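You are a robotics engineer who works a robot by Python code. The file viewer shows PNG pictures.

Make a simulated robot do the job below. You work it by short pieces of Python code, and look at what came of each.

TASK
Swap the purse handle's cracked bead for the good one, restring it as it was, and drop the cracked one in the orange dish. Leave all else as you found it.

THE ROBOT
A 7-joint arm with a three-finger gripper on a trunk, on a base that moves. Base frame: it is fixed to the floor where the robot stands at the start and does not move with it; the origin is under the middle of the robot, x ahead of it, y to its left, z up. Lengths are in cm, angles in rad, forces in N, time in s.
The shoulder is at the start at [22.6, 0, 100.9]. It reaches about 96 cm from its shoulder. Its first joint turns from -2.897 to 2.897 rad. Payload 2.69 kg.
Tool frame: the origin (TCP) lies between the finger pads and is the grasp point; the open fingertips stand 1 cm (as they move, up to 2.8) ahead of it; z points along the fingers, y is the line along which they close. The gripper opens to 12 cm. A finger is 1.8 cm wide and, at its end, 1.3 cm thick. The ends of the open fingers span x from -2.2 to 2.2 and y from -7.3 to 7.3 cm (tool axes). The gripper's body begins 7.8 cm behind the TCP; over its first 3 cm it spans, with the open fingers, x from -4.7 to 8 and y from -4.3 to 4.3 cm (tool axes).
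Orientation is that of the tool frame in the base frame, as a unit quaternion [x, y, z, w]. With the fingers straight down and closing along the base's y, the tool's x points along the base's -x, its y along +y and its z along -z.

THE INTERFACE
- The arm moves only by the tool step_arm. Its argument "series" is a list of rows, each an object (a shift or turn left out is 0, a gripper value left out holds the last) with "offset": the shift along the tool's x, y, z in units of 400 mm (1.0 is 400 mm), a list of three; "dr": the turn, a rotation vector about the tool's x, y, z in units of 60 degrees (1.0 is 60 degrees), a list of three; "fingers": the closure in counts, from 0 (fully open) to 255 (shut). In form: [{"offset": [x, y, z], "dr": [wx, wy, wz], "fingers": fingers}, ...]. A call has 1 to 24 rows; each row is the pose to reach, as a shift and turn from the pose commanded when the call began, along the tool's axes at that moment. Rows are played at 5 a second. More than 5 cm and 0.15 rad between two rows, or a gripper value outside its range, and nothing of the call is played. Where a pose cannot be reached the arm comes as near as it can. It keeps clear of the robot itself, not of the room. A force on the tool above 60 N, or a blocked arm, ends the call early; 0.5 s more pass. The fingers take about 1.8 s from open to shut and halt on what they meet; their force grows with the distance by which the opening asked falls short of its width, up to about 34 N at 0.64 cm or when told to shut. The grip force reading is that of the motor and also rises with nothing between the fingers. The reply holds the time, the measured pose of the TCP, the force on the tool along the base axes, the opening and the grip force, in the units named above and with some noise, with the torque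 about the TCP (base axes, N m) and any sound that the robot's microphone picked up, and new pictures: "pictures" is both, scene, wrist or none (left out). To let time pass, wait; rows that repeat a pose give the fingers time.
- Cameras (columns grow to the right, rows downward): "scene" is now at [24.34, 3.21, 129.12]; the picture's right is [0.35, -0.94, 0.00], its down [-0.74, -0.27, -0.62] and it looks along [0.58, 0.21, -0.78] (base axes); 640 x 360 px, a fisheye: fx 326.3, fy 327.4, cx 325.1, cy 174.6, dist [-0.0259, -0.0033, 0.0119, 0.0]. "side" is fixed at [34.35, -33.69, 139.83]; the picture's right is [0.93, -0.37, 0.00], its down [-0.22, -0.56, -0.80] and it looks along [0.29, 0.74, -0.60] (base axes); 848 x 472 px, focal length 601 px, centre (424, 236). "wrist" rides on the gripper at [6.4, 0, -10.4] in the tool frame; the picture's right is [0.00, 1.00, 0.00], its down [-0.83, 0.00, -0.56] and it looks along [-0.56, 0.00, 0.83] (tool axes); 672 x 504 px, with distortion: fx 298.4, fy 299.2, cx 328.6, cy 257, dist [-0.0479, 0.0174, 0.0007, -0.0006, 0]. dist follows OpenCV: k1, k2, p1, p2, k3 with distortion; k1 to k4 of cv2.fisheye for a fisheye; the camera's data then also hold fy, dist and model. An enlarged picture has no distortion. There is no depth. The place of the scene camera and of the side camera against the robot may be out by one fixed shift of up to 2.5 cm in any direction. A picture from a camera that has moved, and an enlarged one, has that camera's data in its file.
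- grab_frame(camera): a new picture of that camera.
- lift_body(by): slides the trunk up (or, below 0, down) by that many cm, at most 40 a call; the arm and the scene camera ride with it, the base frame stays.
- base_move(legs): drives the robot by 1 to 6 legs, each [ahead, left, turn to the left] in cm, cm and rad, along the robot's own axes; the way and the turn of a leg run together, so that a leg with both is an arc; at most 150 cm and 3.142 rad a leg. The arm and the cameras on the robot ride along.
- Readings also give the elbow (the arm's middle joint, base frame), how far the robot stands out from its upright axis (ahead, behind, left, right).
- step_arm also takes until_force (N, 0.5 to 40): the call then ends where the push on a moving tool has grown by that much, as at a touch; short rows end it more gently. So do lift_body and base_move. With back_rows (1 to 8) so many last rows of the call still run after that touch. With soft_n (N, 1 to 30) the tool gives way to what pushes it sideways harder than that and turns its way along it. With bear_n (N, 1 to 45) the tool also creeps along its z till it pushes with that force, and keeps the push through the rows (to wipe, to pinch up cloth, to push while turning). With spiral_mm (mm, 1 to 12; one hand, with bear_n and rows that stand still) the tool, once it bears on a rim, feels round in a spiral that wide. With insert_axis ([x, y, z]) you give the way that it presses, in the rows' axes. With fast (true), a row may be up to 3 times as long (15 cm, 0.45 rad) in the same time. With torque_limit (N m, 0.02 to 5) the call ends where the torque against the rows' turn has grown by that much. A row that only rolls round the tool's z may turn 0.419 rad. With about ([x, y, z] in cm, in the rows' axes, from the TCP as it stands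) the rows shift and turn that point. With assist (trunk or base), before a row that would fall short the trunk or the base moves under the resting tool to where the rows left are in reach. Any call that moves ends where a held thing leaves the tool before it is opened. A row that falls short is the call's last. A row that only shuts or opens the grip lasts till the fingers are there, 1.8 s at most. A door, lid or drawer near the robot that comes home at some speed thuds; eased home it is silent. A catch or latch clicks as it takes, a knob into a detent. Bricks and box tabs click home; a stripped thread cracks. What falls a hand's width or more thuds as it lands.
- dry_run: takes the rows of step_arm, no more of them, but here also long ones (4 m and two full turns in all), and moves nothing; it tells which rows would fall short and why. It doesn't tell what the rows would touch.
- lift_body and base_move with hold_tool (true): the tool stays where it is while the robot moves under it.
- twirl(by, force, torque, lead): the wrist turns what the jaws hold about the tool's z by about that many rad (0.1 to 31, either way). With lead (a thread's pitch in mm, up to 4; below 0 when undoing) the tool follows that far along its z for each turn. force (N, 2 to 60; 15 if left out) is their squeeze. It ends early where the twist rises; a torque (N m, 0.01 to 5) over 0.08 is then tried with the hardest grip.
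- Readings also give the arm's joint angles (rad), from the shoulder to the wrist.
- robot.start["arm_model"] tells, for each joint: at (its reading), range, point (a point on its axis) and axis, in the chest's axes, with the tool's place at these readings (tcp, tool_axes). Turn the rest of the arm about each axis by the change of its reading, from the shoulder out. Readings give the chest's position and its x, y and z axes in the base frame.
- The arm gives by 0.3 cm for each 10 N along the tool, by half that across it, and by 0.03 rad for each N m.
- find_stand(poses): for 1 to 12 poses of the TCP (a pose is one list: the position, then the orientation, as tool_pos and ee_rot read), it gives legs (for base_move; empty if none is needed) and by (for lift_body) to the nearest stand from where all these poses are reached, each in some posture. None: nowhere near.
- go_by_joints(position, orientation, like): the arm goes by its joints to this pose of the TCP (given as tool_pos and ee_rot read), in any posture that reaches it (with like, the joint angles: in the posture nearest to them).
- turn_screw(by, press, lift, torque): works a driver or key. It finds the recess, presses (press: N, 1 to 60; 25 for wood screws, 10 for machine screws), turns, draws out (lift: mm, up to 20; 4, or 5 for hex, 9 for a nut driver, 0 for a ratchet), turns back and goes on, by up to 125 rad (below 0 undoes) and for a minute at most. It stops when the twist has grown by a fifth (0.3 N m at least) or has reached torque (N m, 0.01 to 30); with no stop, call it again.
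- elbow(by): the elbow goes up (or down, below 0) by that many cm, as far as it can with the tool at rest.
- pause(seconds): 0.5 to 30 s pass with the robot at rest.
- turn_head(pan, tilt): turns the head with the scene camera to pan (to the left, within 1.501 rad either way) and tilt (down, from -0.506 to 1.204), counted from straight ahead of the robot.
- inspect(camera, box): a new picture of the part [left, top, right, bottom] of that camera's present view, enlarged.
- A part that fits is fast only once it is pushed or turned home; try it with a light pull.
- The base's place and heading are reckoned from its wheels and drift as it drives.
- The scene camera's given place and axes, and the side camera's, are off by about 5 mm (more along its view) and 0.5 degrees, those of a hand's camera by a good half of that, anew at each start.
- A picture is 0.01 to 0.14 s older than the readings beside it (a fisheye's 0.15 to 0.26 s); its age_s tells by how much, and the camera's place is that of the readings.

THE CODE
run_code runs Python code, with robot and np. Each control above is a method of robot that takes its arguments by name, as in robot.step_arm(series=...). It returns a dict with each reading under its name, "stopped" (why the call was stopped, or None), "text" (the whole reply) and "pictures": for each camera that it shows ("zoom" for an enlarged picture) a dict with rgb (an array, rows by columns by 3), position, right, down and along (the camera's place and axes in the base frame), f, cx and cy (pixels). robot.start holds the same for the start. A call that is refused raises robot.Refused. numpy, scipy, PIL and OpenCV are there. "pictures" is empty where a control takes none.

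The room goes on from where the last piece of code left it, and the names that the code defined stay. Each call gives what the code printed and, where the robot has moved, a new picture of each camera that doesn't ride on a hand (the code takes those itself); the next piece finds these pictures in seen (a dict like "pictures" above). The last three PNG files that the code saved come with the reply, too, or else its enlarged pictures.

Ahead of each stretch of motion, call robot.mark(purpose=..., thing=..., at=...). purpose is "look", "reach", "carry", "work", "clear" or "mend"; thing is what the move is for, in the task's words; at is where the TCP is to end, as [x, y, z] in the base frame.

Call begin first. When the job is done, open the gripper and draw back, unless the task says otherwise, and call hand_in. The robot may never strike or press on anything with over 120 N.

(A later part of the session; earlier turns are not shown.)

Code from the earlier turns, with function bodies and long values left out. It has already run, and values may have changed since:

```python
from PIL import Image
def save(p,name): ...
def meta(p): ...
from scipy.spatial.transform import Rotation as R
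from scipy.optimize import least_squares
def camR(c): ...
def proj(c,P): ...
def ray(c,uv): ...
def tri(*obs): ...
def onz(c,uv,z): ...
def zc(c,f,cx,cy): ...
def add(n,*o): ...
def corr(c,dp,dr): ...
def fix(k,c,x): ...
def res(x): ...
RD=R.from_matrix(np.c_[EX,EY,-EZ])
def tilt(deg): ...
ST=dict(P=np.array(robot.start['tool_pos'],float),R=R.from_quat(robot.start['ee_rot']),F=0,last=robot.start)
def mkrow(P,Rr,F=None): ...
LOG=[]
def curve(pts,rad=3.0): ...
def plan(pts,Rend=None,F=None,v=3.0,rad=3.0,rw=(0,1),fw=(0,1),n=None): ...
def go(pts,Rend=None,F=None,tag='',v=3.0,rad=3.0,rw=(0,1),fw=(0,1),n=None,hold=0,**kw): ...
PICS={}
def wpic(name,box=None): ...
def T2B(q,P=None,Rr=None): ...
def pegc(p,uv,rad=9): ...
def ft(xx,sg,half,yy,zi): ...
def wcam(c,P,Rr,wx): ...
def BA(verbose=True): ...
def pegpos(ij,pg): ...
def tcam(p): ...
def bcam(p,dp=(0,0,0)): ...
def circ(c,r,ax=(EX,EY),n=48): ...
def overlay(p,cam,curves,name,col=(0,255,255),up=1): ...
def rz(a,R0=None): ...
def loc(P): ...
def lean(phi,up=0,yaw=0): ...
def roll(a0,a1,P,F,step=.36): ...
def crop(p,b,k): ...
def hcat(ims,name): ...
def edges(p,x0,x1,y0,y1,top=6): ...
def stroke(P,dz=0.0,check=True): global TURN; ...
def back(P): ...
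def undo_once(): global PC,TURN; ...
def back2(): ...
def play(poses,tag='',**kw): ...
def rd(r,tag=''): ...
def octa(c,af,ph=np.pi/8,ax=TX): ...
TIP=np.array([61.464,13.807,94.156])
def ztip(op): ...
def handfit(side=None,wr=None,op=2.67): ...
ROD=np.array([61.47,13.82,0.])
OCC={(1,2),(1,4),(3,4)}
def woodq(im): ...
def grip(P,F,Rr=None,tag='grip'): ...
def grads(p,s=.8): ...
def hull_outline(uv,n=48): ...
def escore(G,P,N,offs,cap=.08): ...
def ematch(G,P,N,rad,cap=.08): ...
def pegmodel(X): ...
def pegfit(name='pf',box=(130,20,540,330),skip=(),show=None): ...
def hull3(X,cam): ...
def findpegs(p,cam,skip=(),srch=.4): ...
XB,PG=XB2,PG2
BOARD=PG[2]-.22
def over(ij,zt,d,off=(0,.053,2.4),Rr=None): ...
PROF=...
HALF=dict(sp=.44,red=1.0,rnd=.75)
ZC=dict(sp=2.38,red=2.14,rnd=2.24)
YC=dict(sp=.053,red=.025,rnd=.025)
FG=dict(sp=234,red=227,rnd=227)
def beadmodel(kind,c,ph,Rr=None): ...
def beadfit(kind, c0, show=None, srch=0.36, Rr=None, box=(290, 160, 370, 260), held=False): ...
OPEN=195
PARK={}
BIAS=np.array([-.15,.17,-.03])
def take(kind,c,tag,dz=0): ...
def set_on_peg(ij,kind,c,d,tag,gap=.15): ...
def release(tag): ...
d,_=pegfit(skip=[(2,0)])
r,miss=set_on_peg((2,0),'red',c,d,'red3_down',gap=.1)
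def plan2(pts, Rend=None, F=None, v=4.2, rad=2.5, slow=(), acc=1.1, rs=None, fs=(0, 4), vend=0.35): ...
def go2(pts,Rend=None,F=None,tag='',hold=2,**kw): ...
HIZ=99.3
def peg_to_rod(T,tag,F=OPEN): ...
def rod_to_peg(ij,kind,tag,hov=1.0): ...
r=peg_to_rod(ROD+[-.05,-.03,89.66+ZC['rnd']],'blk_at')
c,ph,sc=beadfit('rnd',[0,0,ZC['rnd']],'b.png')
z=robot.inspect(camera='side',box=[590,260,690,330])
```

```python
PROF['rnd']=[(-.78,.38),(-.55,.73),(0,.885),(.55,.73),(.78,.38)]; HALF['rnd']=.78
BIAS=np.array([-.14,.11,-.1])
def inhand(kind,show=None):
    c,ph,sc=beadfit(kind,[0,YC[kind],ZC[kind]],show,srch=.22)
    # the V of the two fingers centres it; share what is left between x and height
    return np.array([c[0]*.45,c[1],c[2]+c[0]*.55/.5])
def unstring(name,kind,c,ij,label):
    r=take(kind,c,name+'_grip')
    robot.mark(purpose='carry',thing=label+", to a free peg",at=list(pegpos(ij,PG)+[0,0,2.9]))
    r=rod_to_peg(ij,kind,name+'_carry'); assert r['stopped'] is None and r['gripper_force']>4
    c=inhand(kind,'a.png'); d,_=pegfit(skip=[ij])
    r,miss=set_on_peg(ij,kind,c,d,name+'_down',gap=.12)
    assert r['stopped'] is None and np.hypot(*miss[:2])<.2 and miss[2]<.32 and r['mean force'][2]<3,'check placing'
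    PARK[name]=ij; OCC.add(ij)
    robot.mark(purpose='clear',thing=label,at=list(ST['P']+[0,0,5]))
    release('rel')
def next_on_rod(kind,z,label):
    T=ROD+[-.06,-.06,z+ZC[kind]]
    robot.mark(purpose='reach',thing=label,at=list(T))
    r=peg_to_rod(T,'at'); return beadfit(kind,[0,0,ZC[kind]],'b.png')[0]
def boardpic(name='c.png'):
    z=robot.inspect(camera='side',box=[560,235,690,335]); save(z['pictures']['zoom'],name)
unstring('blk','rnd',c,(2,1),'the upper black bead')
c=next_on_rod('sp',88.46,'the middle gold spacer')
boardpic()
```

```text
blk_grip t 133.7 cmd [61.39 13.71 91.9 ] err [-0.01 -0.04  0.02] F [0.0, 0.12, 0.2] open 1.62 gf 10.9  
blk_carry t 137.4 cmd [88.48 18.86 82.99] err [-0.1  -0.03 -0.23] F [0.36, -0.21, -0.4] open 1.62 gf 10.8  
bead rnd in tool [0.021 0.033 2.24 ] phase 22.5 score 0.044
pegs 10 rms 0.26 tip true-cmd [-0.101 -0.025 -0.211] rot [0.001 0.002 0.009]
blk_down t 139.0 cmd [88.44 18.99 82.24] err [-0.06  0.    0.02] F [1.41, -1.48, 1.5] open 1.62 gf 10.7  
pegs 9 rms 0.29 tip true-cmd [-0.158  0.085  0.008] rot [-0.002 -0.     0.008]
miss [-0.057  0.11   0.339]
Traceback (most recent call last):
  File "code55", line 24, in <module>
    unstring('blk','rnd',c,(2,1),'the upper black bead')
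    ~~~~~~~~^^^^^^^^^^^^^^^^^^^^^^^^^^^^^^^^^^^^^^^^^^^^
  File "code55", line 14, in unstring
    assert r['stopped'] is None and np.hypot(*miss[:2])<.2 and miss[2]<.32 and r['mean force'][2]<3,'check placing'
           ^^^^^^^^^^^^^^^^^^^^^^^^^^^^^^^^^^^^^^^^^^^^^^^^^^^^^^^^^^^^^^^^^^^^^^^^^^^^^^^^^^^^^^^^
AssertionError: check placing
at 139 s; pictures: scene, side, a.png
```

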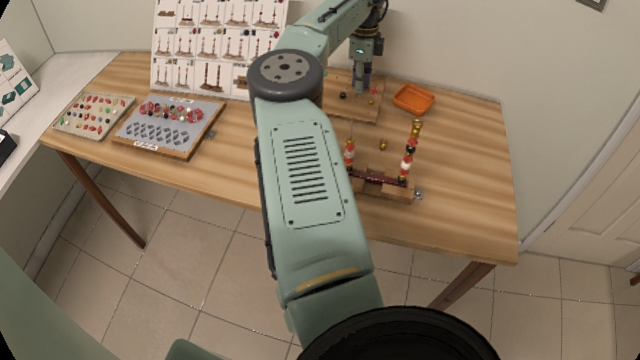

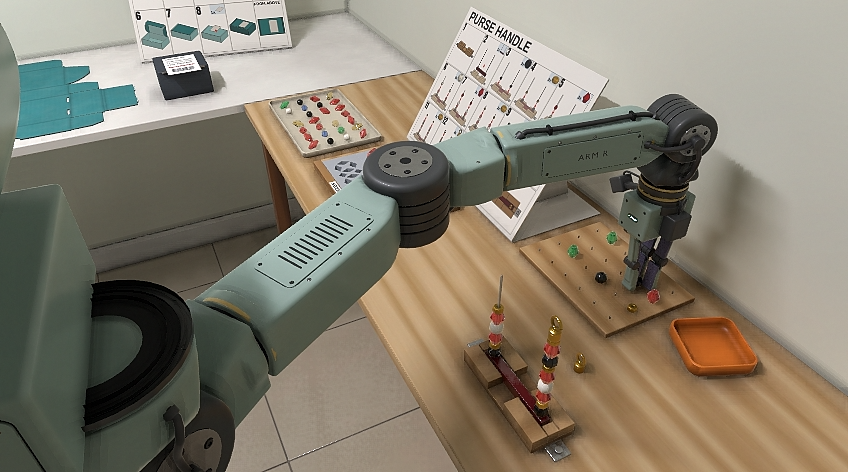

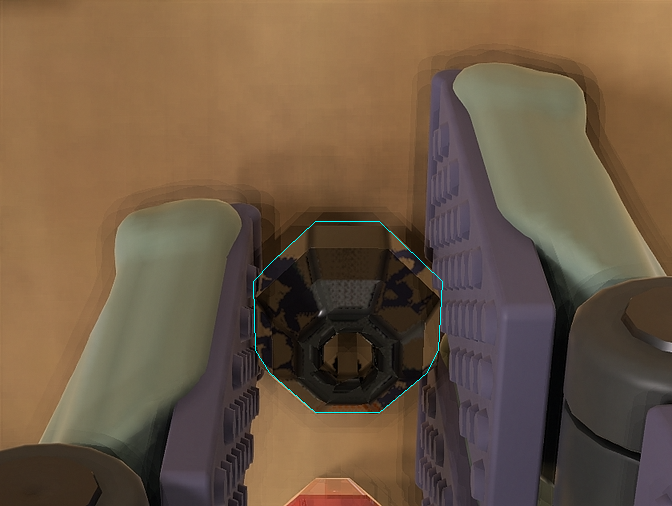

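```python
P=ST['P']+[.05,-.09,0]
r=play([(P,RD,226),(P+[0,0,-.12],RD,226),(P+[0,0,-.22],RD,226),(P+[0,0,-.22],RD,226),(P+[0,0,-.22],RD,226)],'blk_down2',until_force=3)
c=inhand('rnd'); d3,_=pegfit(skip=[(2,1)]); miss=ST['P']+d3-over((2,1),BOARD+c[2]+HALF['rnd'],0,c); print('miss',miss)
assert r['stopped'] is None and miss[2]<.28
PARK['blk']=(2,1); OCC.add((2,1))
robot.mark(purpose='clear',thing='the upper black bead',at=list(ST['P']+[0,0,5])); release('rel')
BIAS=np.array([-.15,.10,-.05])
def unstring(name,kind,c,ij,label):
    r=take(kind,c,name+'_grip')
    robot.mark(purpose='carry',thing=label+", to a free peg",at=list(pegpos(ij,PG)+[0,0,2.9]))
    r=rod_to_peg(ij,kind,name+'_carry'); assert r['stopped'] is None and r['gripper_force']>4
    c=inhand(kind,'a.png'); d,_=pegfit(skip=[ij])
    r,miss=set_on_peg(ij,kind,c,.35*d+.65*BIAS,name+'_down',gap=.1)
    assert r['stopped'] is None and np.hypot(*miss[:2])<.2 and miss[2]<.3 and r['mean force'][2]<3,'check placing'
    PARK[name]=ij; OCC.add(ij)
    robot.mark(purpose='clear',thing=label,at=list(ST['P']+[0,0,5]))
    release('rel')
c=next_on_rod('sp',88.46,'the middle gold spacer')
boardpic()
```

```text
blk_down2 t 140.2 cmd [88.49 18.9  82.02] err [ 0.01  0.1  -0.04] F [-1.19, -0.15, -0.02] open 1.62 gf 10.8  
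bead rnd in tool [0.027 0.035 2.24 ] phase 22.5 score 0.043
pegs 9 rms 0.19 tip true-cmd [-0.076  0.12  -0.087] rot [-0.     0.002  0.008]
miss [0.077 0.058 0.017]
rel t 141.1 cmd [88.49 18.9  82.22] err [ 0.08  0.09 -0.12] F [0.2, -0.4, 0.0] open 2.61 gf 0.0  
at t 144.8 cmd [61.41 13.76 90.84] err [-0.04 -0.07 -0.07] F [-0.07, 0.0, -0.58] open 2.81 gf 0.1  
bead sp in tool [-0.097  0.13   2.38 ] phase 23.8 score 0.033
at 145 s; pictures: scene, side, b.png, c.png
```

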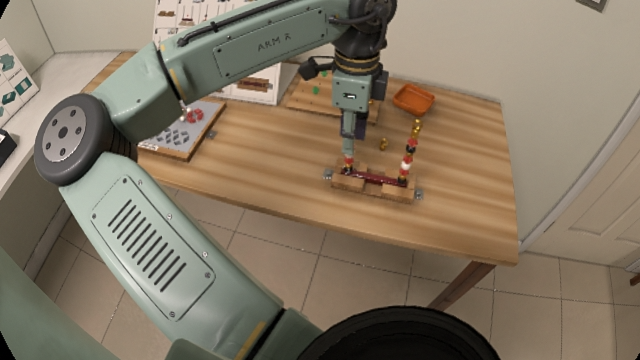

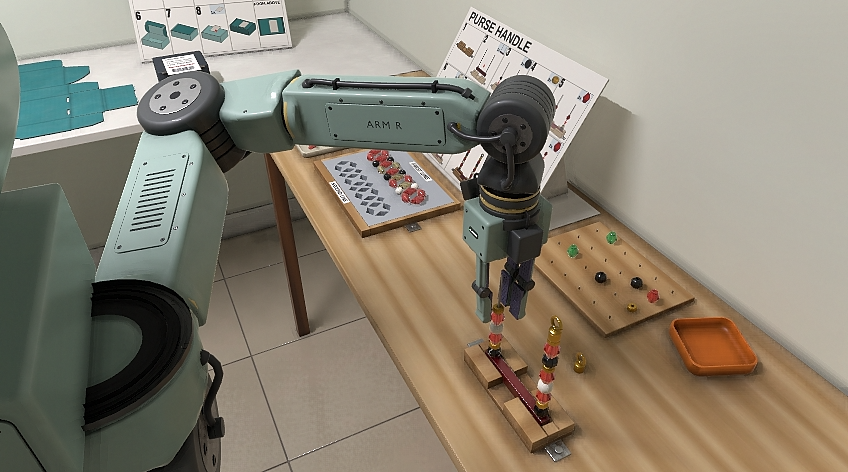

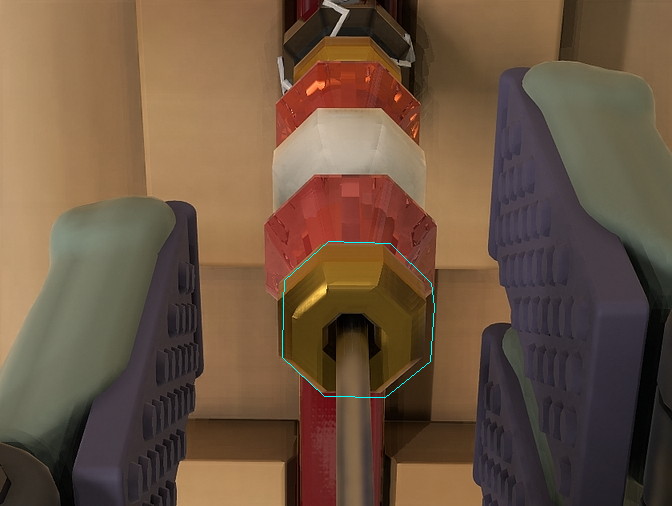

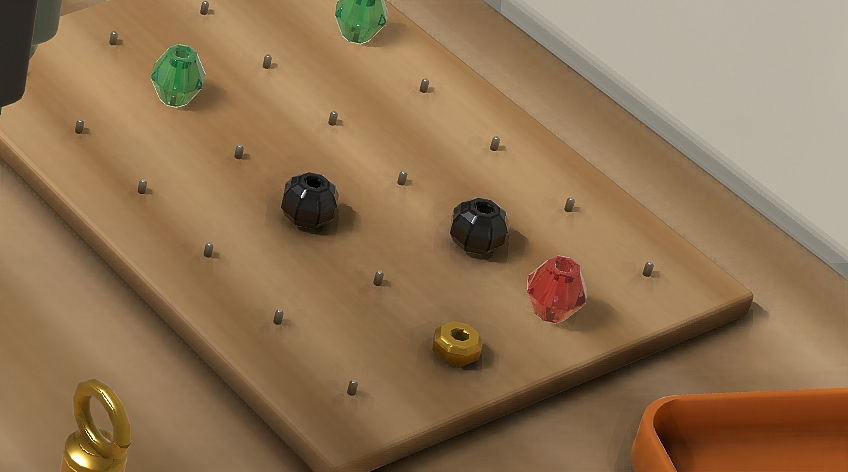

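```python
unstring('sp2','sp',c,(1,1),'the middle gold spacer')
c=next_on_rod('red',87.08,'the middle red bead')
assert np.abs(c[:2]).max()<.28
unstring('red2','red',c,(2,2),'the middle red bead')
c=next_on_rod('rnd',85.33,'the white bead')
boardpic()
```

```text
sp2_grip t 146.3 cmd [61.5  13.67 90.84] err [ 0.06 -0.03 -0.05] F [-0.1, 0.33, 0.1] open 1.25 gf 10.4  
sp2_carry t 150.1 cmd [84.49 18.54 82.74] err [-0.12  0.14 -0.24] F [-0.15, -0.28, -0.41] open 1.25 gf 10.5  
bead sp in tool [-0.056  0.091  2.38 ] phase 21.2 score 0.038
pegs 9 rms 0.2 tip true-cmd [-0.148  0.107 -0.172] rot [0.003 0.008 0.008]
sp2_down t 151.6 cmd [84.45 18.56 81.82] err [-0.   -0.12 -0.05] F [0.41, 0.24, -0.33] open 1.25 gf 10.6  
pegs 9 rms 0.24 tip true-cmd [-0.12 -0.03 -0.05] rot [0.002 0.007 0.008]
miss [ 0.029 -0.133  0.143]
rel t 152.3 cmd [84.45 18.56 82.02] err [ 0.07  0.1  -0.28] F [0.2, 0.1, 0.2] open 2.64 gf 0.0  
at t 156.1 cmd [61.41 13.76 89.22] err [-0.01  0.04  0.27] F [-0.21, -0.42, -0.25] open 2.73 gf 0.1  
bead red in tool [0.062 0.102 2.14 ] phase 23.8 score 0.045
red2_grip t 157.9 cmd [61.48 13.83 89.22] err [-0.04  0.    0.06] F [0.03, 0.27, -0.33] open 1.7 gf 11.9  
red2_carry t 161.8 cmd [88.2  22.35 83.06] err [-0.02 -0.06 -0.01] F [-0.27, -0.37, -0.08] open 1.7 gf 11.5  
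bead red in tool [-0.057  0.034  2.14 ] phase 22.5 score 0.049
pegs 9 rms 0.31 tip true-cmd [-0.136 -0.045 -0.064] rot [0.002 0.001 0.008]
red2_down t 163.4 cmd [88.18 22.43 82.1 ] err [-0.16  0.07 -0.12] F [0.36, 0.3, -0.47] open 1.7 gf 12.4  
pegs 8 rms 0.22 tip true-cmd [-0.171  0.02  -0.13 ] rot [-0.001  0.001  0.008]
miss [-0.026 -0.03   0.025]
rel t 164.4 cmd [88.18 22.43 82.3 ] err [-0.21  0.03 -0.13] F [0.5, 0.1, -0.3] open 2.59 gf 0.1  
at t 168.5 cmd [61.41 13.76 87.57] err [-0.12  0.11  0.  ] F [0.14, 0.18, -0.13] open 2.72 gf 0.1  
bead rnd in tool [-0.097  0.136  2.24 ] phase 27.5 score 0.035
at 169 s; pictures: scene, side, a.png, b.png, c.png
```

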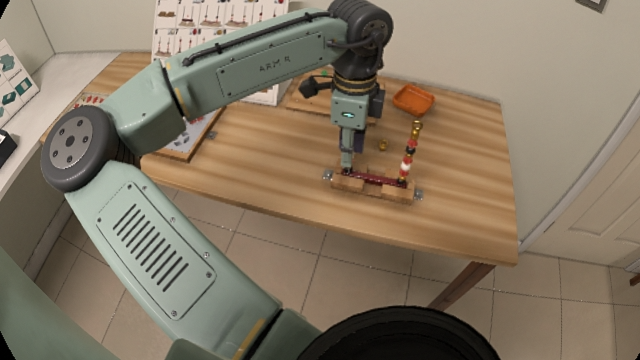

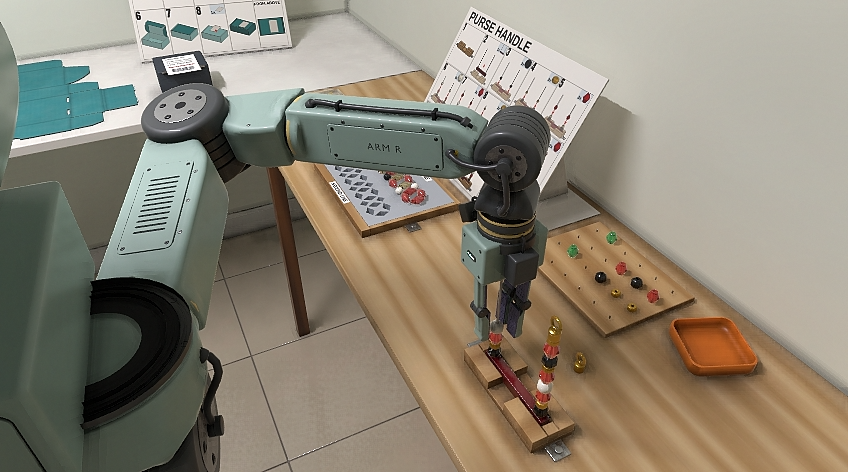

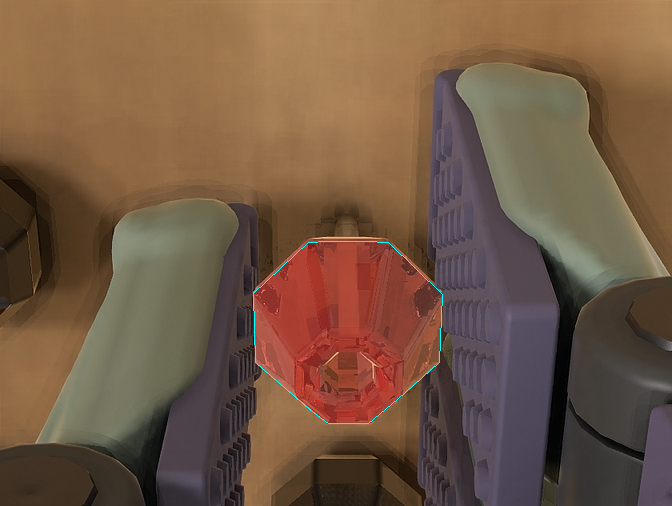

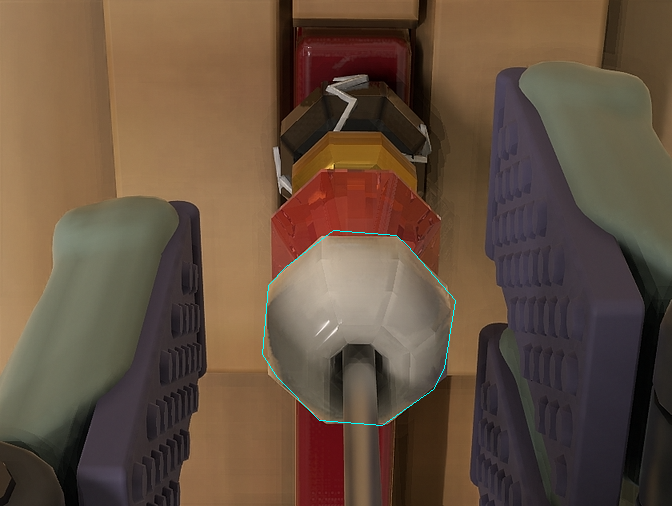

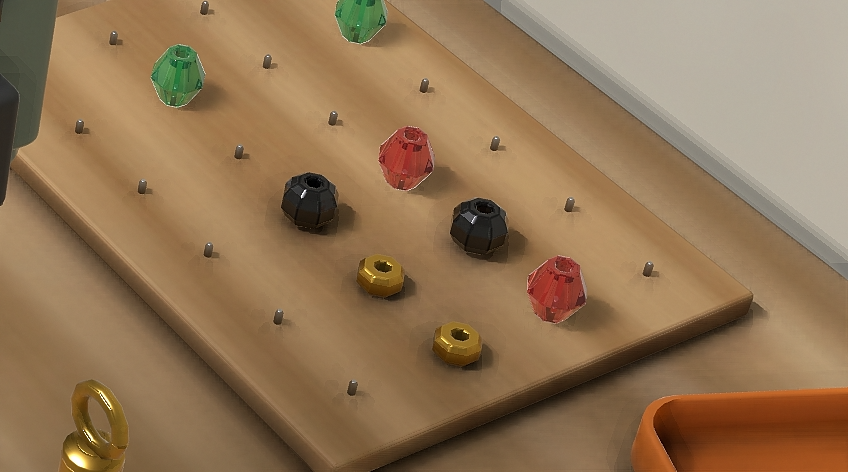

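```python
p=wpic('palm',[180,250,480,450]); save(p,'a.png'); cam=tcam(p); print({k:p[k] for k in('f','cx','cy')})
print('tip in tool',RD.inv().apply(TIP-ST['P']),proj(cam,RD.inv().apply(TIP-ST['P'])))
s8=robot.inspect(camera='side',box=[445,205,575,345])['pictures']['zoom']; c8=fix('S',s8,XB)
def box3(x0,x1,y0,y1,z0,z1):
    c=lambda x,y,z: ST['P']+ST['R'].apply([x,y,z])
    return [[c(x0,y0,z),c(x1,y0,z),c(x1,y1,z),c(x0,y1,z),c(x0,y0,z)] for z in(z0,z1)]+[[c(x,y,z0),c(x,y,z1)] for x in(x0,x1) for y in(y0,y1)]
B=box3(-2.5,2.5,-4.3,4.3,-8.15,-13.5)+box3(-4.7,-2.6,-1.9,1.9,-8.95,-13.2)
overlay(s8,c8,B,'b.png')
s9=robot.inspect(camera='scene',box=[300,65,400,185])['pictures']['zoom']; overlay(s9,fix('C',s9,XB),B,'c.png')
```

```text
{'f': 652.2, 'cx': 332.3, 'cy': 44.9}
tip in tool [ 0.042  0.058 -6.586] [[351.648 350.014]]
at 169 s; pictures: a.png, b.png, c.png
```

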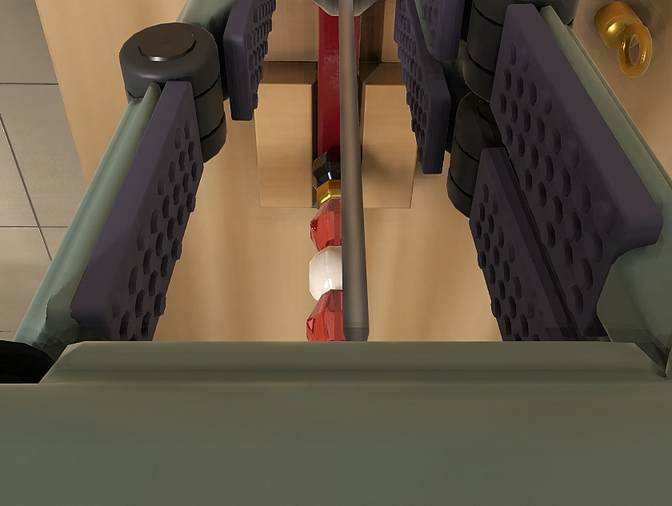

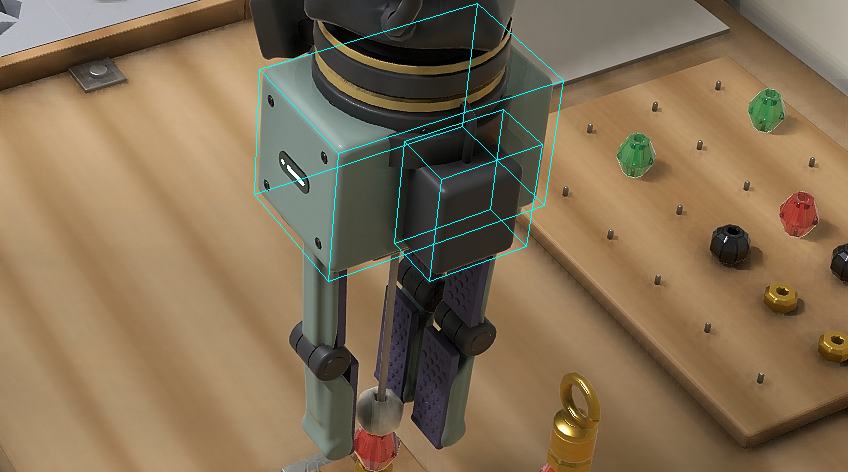

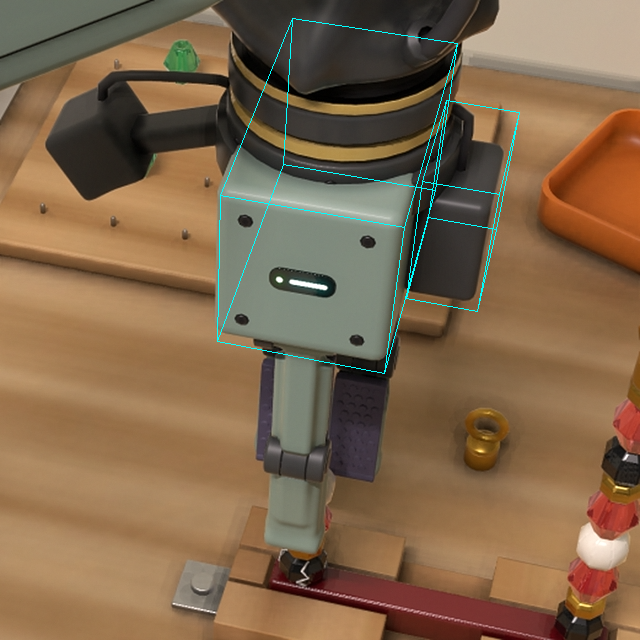

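```python
c=np.array([-.09,.13,2.24])
unstring('white','rnd',c,(1,3),'the white bead')
def tpose(z,th,off): # TCP that puts the tool point off on the rod's axis at height z
    Rr=tilt(th); return RODLOW+[0,0,z]-Rr.apply(off),Rr
RODLOW=np.array([61.50,13.74,0])
def peg_to_rod_t(T,Rr,tag,up):
    P=ST['P'].copy(); top=np.array([T[0],T[1],HIZ+.3]); E=T+[0,0,up]
    return go2([P+[0,0,5],[ROD[0]+7,ROD[1]+(P[1]-ROD[1])*.3+.5,HIZ+.3],top,E],Rr,OPEN,tag,rad=2.0,slow=[(top+[0,0,-1.5],1.1)],rs=(5,28))
OFF=np.array([.65,0,2.35]); T,Rr=tpose(83.6,21,OFF)
robot.mark(purpose='reach',thing='the lower red bead',at=list(T))
r=peg_to_rod_t(T,Rr,'red1_at',.9)
c,ph,sc=beadfit('red',OFF+Rr.inv().apply([0,0,-.9]),'b.png',box=(285,130,375,250))
s8=robot.inspect(camera='side',box=[445,225,575,375])['pictures']['zoom']; save(s8,'c.png')
s9=robot.inspect(camera='scene',box=[285,70,400,195])['pictures']['zoom']; overlay(s9,fix('C',s9,XB),[[TIP]],'a.png')
```

```text
white_grip t 170.0 cmd [61.52 13.68 87.57] err [-0.07  0.18 -0.07] F [-0.29, -0.3, -0.06] open 1.64 gf 11.2  
white_carry t 173.9 cmd [83.93 25.49 82.94] err [-0.04  0.22 -0.16] F [-0.18, -0.09, -0.44] open 1.64 gf 10.3  
bead rnd in tool [-0.033  0.016  2.24 ] phase 23.8 score 0.044
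pegs 9 rms 0.33 tip true-cmd [-0.178  0.174 -0.044] rot [0.001 0.003 0.008]
white_down t 175.5 cmd [83.95 25.48 82.  ] err [-0.04  0.1  -0.08] F [-0.46, -0.19, -0.83] open 1.64 gf 10.4  
pegs 8 rms 0.17 tip true-cmd [-0.155  0.055 -0.124] rot [0.004 0.004 0.009]
miss [ 0.005 -0.071  0.024]
rel t 176.4 cmd [83.95 25.48 82.2 ] err [-0.04  0.09 -0.03] F [-0.6, 0.0, 0.1] open 2.69 gf 0.0  
red1_at t 180.3 cmd [61.48 13.97 86.93] err [ 0.05  0.1  -0.09] F [0.19, 0.13, 0.23] open 2.73 gf 0.0  
bead red in tool [0.829 0.05  3.245] phase 23.8 score 0.045
at 180 s; pictures: scene, side, b.png, c.png, a.png
```

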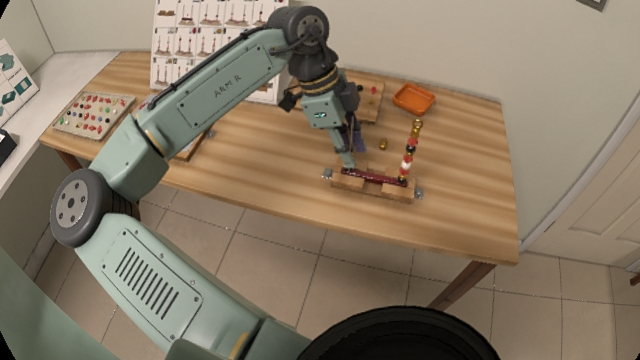

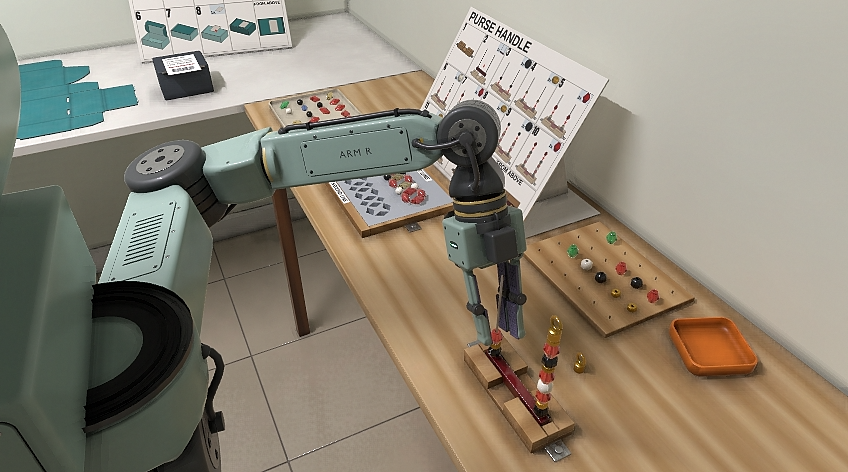

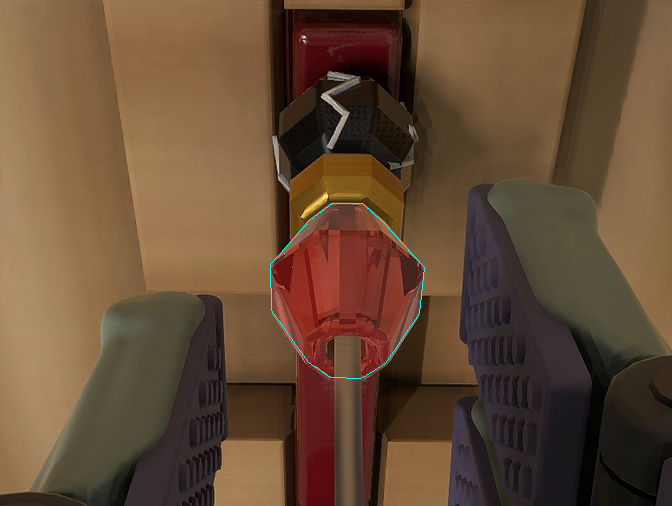

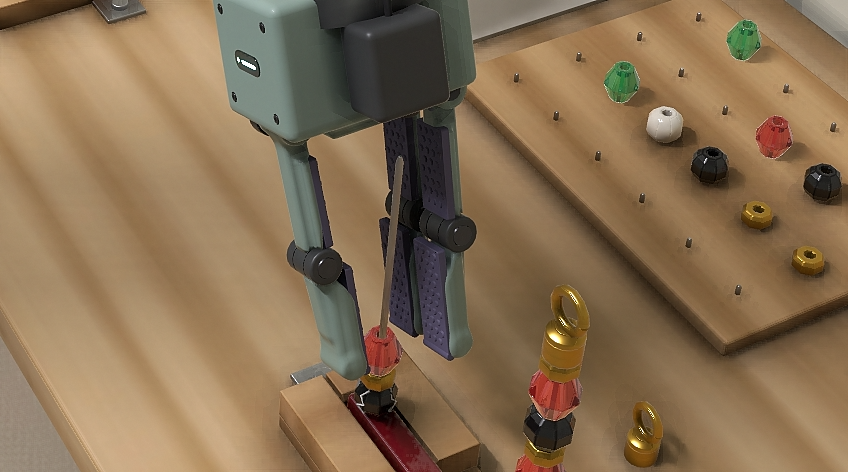

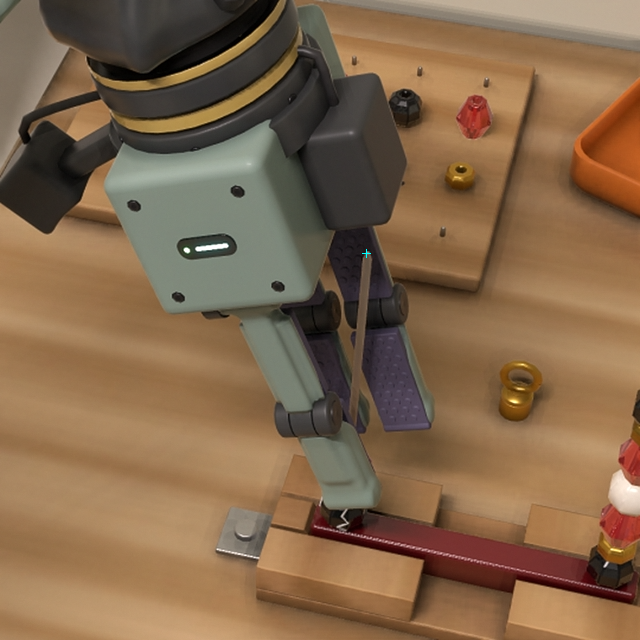

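```python
def take_t(kind,c,OFF,tag,F=None):
    Rr=ST['R']; P0=ST['P'].copy(); P=P0+Rr.apply(c-OFF); F=FG[kind]-2 if F is None else F
    r=play([(P0+(P-P0)*.45,Rr,OPEN),(P0+(P-P0)*.85,Rr,OPEN+6),(P,Rr,F-14),(P,Rr,F-5),(P,Rr,F),(P,Rr,F),(P,Rr,F)],tag); return r
r=take_t('red',c,OFF,'red1_grip')
c,ph,sc=beadfit('red',OFF,'b.png',box=(285,130,375,250),srch=.25)
assert 1.6<r['opening']<1.9 and r['gripper_force']>5 and abs(r['mean force'][2])<2.5
def rod_to_peg_t(ij,kind,c,Rend,tag,hov=1.0):
    P=ST['P'].copy(); zt=BOARD+Rend.apply(-c)[2]+HALF[kind]+hov; T=over(ij,zt,BIAS,c,Rend); top=np.array([P[0],P[1],HIZ+.8]); a=top[2]-P[2]+2
    return go2([top,[P[0]+6,P[1]+(T[1]-P[1])*.3,HIZ+.8],T+[0,0,5],T],Rend,None,tag,rad=2.0,slow=[(top+[0,0,-1.7],1.2)],rs=(a,-3))
robot.mark(purpose='carry',thing="the lower red bead, to a free peg",at=list(pegpos((0,1),PG)+[0,.2,3.2]))
r=rod_to_peg_t((0,1),'red',c,tilt(21),'red1_carry')
c,ph,sc=beadfit('red',c,'c.png',box=(285,130,375,250),srch=.25)
d,_=pegfit(box=(100,0,580,330),show='a.png')
```

```text
red1_grip t 182.2 cmd [61.54 13.83 86.03] err [-0.05  0.07  0.  ] F [0.13, 0.08, -0.14] open 1.74 gf 11.8  
bead red in tool [ 0.686 -0.005  2.336] phase 22.5 score 0.046
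red1_carry t 185.9 cmd [80.56 18.4  83.35] err [-0.13 -0.19 -0.03] F [0.01, 0.27, 0.04] open 1.68 gf 9.5  
bead red in tool [0.48  0.044 2.415] phase 18.8 score 0.027
pegs 4 rms 0.34 tip true-cmd [-0.161 -0.178 -0.055] rot [-0.004  0.002  0.006]
at 187 s; pictures: scene, side, b.png, c.png, a.png
```

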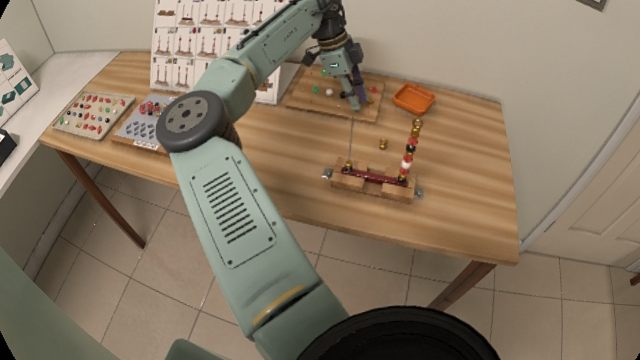

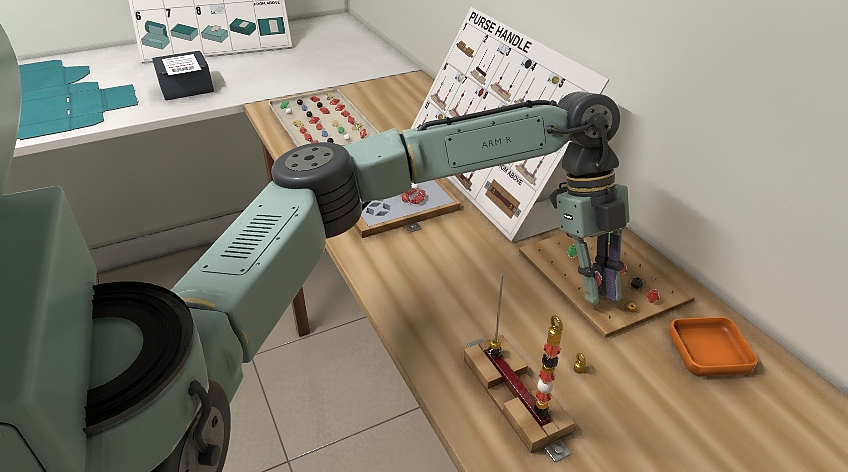

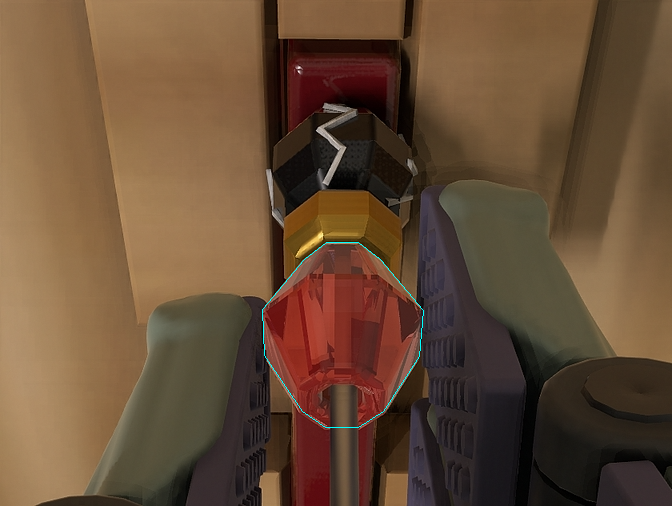

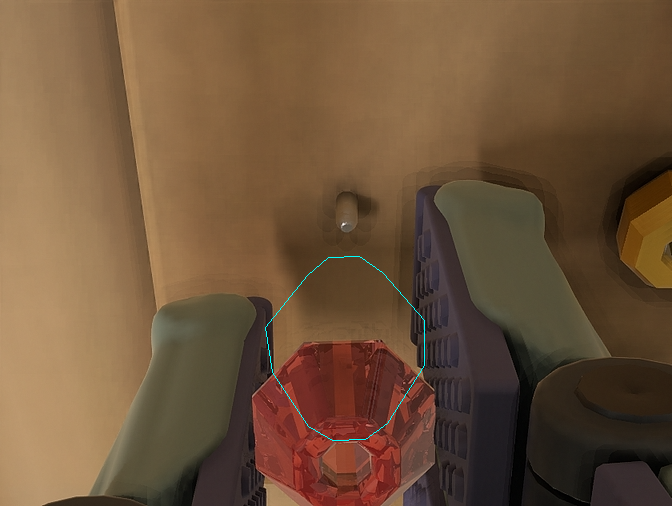

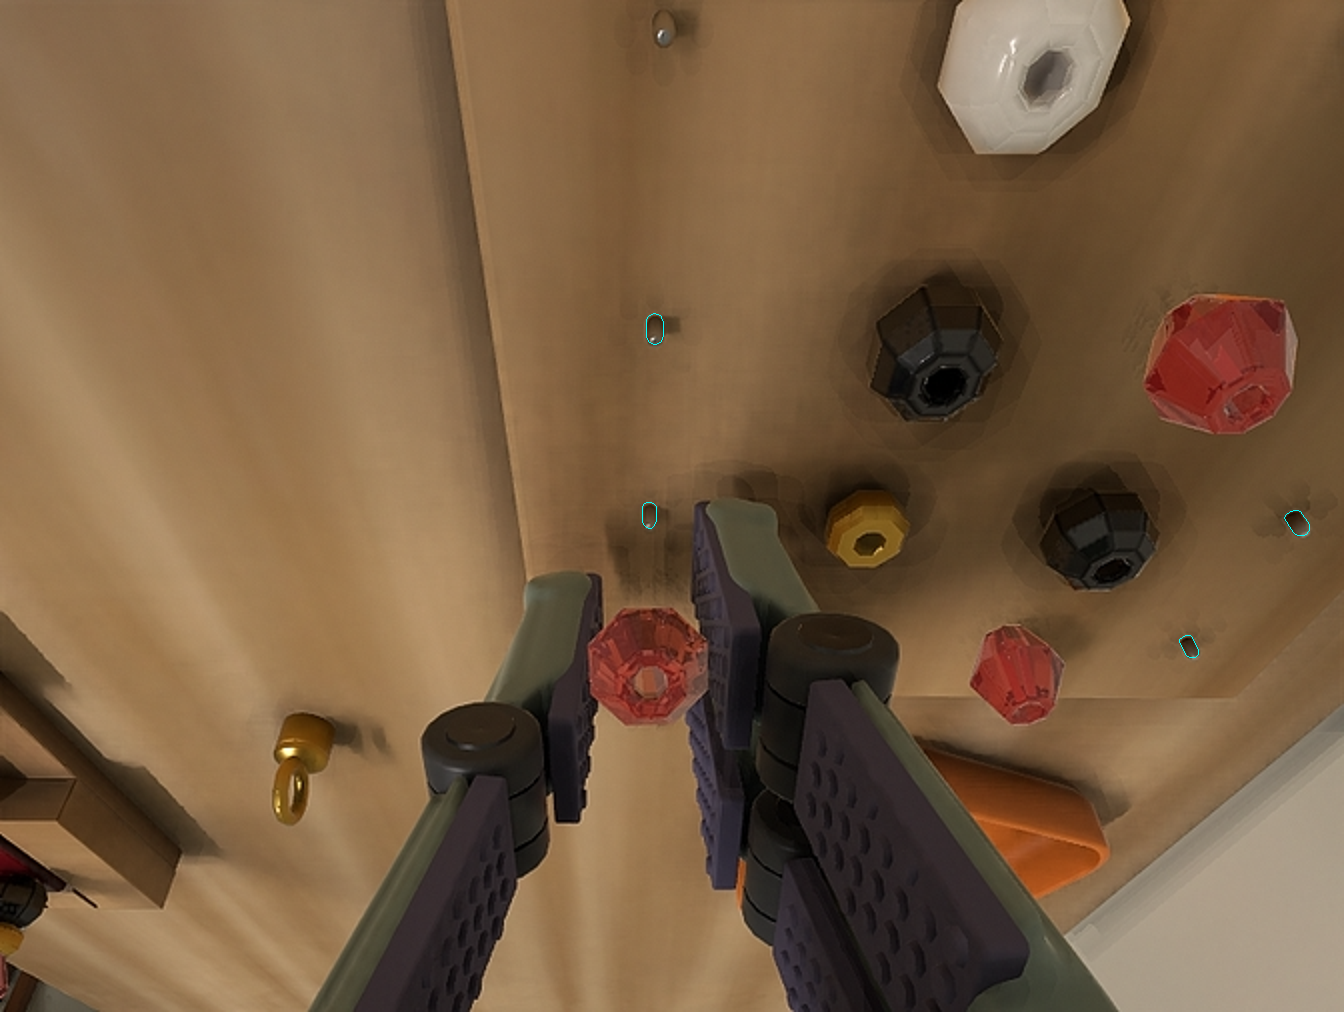

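```python
p=wpic('r1',[300,185,365,275]); save(p,'a.png'); print({k:p[k] for k in('f','cx','cy')})
s8=robot.inspect(camera='side',box=[575,265,640,320])['pictures']['zoom']; save(s8,'b.png')
s9=robot.inspect(camera='scene',box=[330,75,385,130])['pictures']['zoom']
s10=robot.inspect(camera='side',box=[465,265,585,440])['pictures']['zoom']
hcat([Image.fromarray(s9['rgb']),Image.fromarray(s10['rgb']).crop((250,0,620,472))],'c.png')
```

```text
{'f': 1675.2, 'cx': 313.7, 'cy': 404.8}
at 187 s; pictures: a.png, b.png, c.png
```

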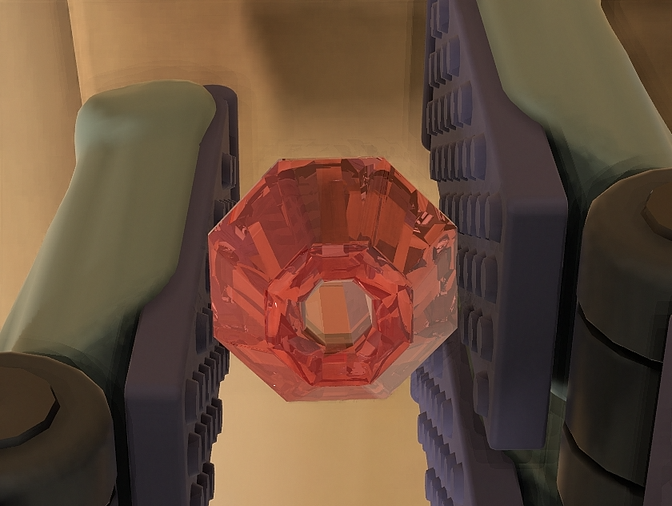

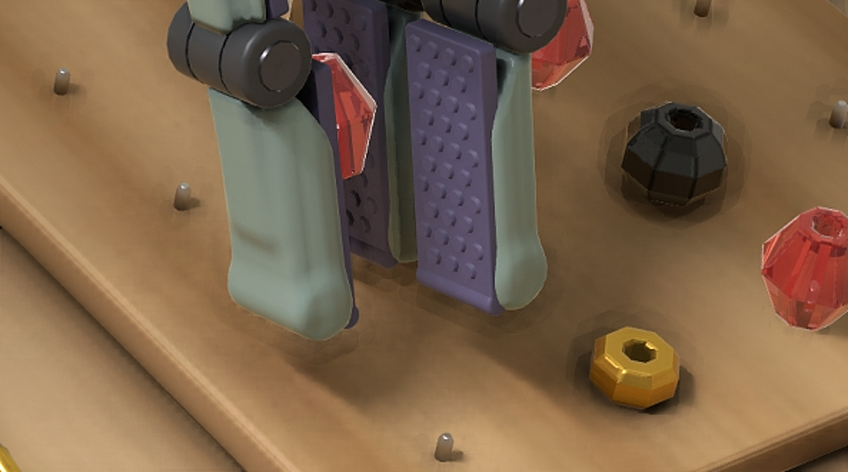

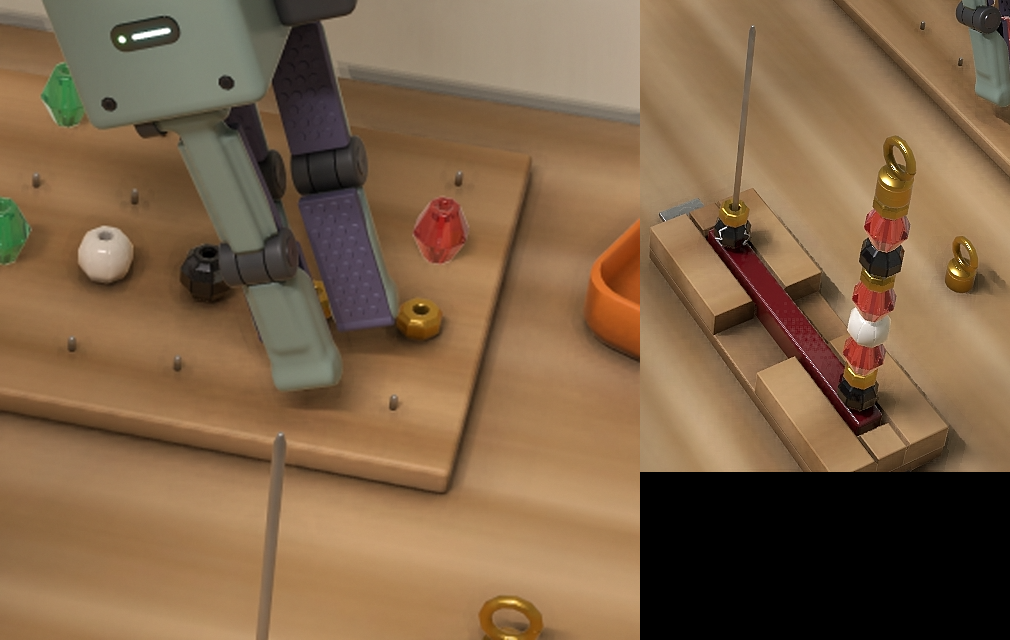

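```python
def bead_pts(kind,c,tx,ty,ph,rings=None):
    Q=R.from_rotvec([tx,ty,0]); up=Q.apply([0,0,-1.]); ax=(Q.apply([1.,0,0]),Q.apply([0,1.,0]))
    return [octa(np.array(c)+z*up,2*r,ph,ax) for z,r in (rings or PROF[kind])],up
cam=tcam(PICS['r1'])
eq=np.array([(279,158),(385,157),(457,229),(457,327),(384,399),(286,401),(213,331),(208,232)],float)
top=np.array([(311,244),(369,244),(413,288),(412,343),(369,385),(311,386),(268,343),(267,287)],float)
def f(x):
    (e,t),up=bead_pts('red',x[:3],x[3],x[4],x[5],[(0,.885),(1.0,x[6])]); r=[]
    for M,U in((e,eq),(t,top)):
        uv=proj(cam,M[:8]); 
        for u in U: r+=list(uv[np.linalg.norm(uv-u,axis=1).argmin()]-u)
    return np.array(r)
s=least_squares(f,[.2,0,.2,0,-.25,np.pi/8,.48]); print(s.x,np.round(s.fun,1)); xb=s.x
M,up=bead_pts('red',xb[:3],*xb[3:6]); print('up in tool',up,np.degrees(np.arctan2(up[0],-up[2])))
c8=fix('S',s8,XB); Pt=ST['P']+d
overlay(s8,c8,[hull3(Pt+ST['R'].apply(np.vstack(M)),c8),[Pt+ST['R'].apply([-2.2,.84,2.7])]],'b.png')
```

```text
[ 0.66  -0.004 -0.085  0.028 -0.288  0.385  0.476] [ 1.8  0.2  0.4 -0.2  1.  -0.4 -0.7  1.4  0.5 -1.  -1.6 -1.3 -1.4  1.4  0.7  0.3 -1.7  0.9  0.9  0.  -0.7 -2.8 -0.2  0.2  0.8 -0.8 -0.3 -0.8  0.2
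  2.5  0.2  0.4]
up in tool [ 0.284  0.028 -0.959] 16.485006611608707
at 187 s; pictures: b.png
```

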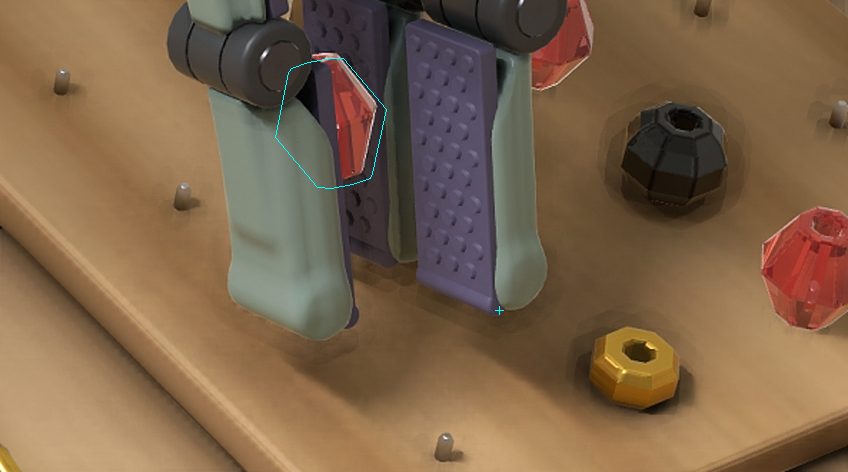

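```python
V=np.vstack(M)
pa=PICS['bf']; overlay(pa,tcam(pa),[hull3(V,tcam(pa)),M[1]],'a.png')
pb=wpic('r1b',[300,185,365,275]); print(np.abs(pb['rgb'].astype(int)-PICS['r1']['rgb']).mean(),pa['age_s'],pb['age_s'])
print([ (l[0],l[3]['t'],l[3]['opening'],l[3]['gripper_force']) for l in LOG[-3:]])
for th in(-16.5,):
    Rr=tilt(th); 
    for z in(96.5,89.): print(robot.dry_run(series=[mkrow(TIP*[1,1,0]+[0,0,z]-Rr.apply(xb[:3]),Rr)])['text'])
```

```text
0.8276515151515151 0.022 0.024
[('red1_at', 180.3, 2.73, 0.0), ('red1_grip', 182.2, 1.74, 11.8), ('red1_carry', 185.9, 1.68, 9.5)]
every row is in reach
every row is in reach
at 187 s; pictures: scene, side, a.png
```

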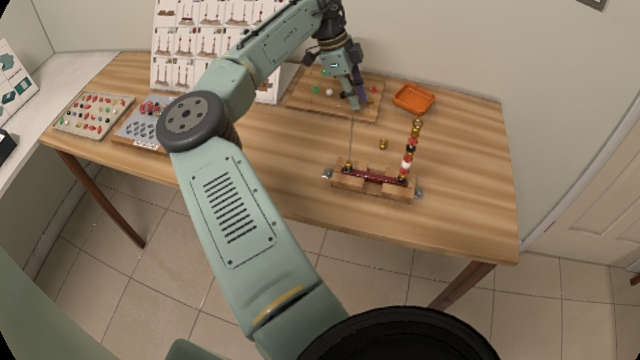

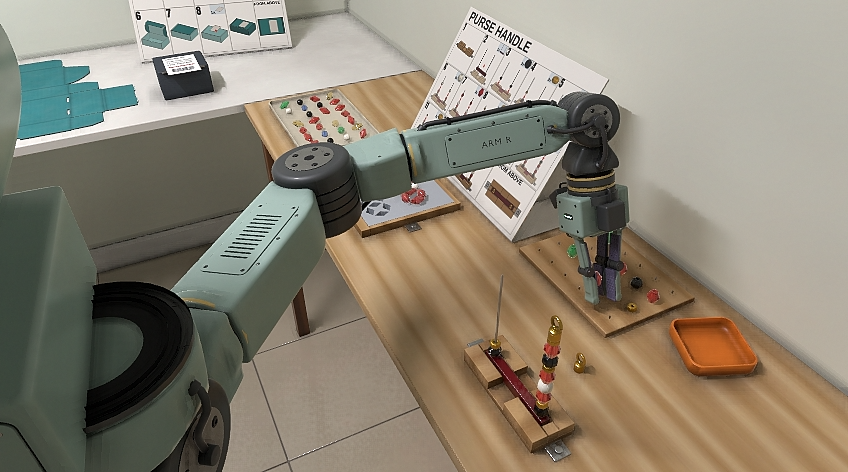

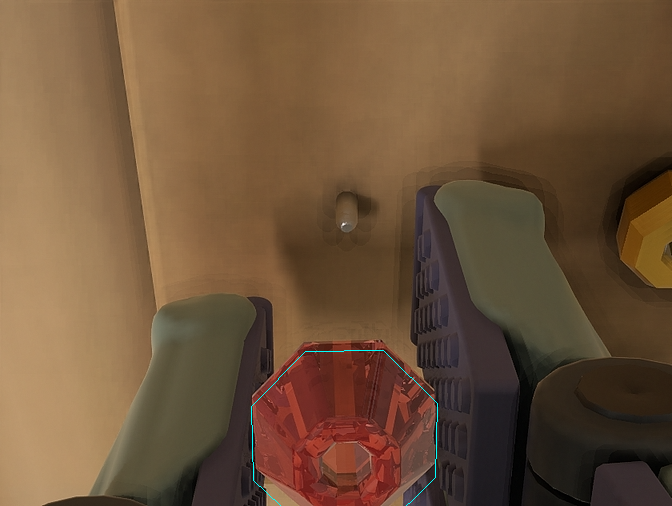

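```python
r=robot.pause(seconds=.5); pc=robot.inspect(camera='wrist',box=[300,185,365,275])['pictures']['zoom']; print(r['t'],r['opening'],r['gripper_force'])
hcat([crop(pb,(180,130,490,430),1),crop(pc,(180,130,490,430),1)],'a.png')
print(edges(pb,320,340,140,180),edges(pc,320,340,140,180))
```

```text
187.0 1.63 8.5
[(np.float64(145.55), 4), (np.float64(156.52), 17), (np.float64(158.62), 41), (np.float64(163.19), 44), (np.float64(165.64), 33), (np.float64(168.32), 18), (np.float64(174.42), 5)] [(np.float64(145.51), 5), (np.float64(152.36), 4), (np.float64(156.52), 17), (np.float64(158.62), 40), (np.float64(163.2), 42), (np.float64(165.68), 30), (np.float64(168.3), 16), (np.float64(174.46), 5)]
at 187 s; pictures: scene, side, a.png
```

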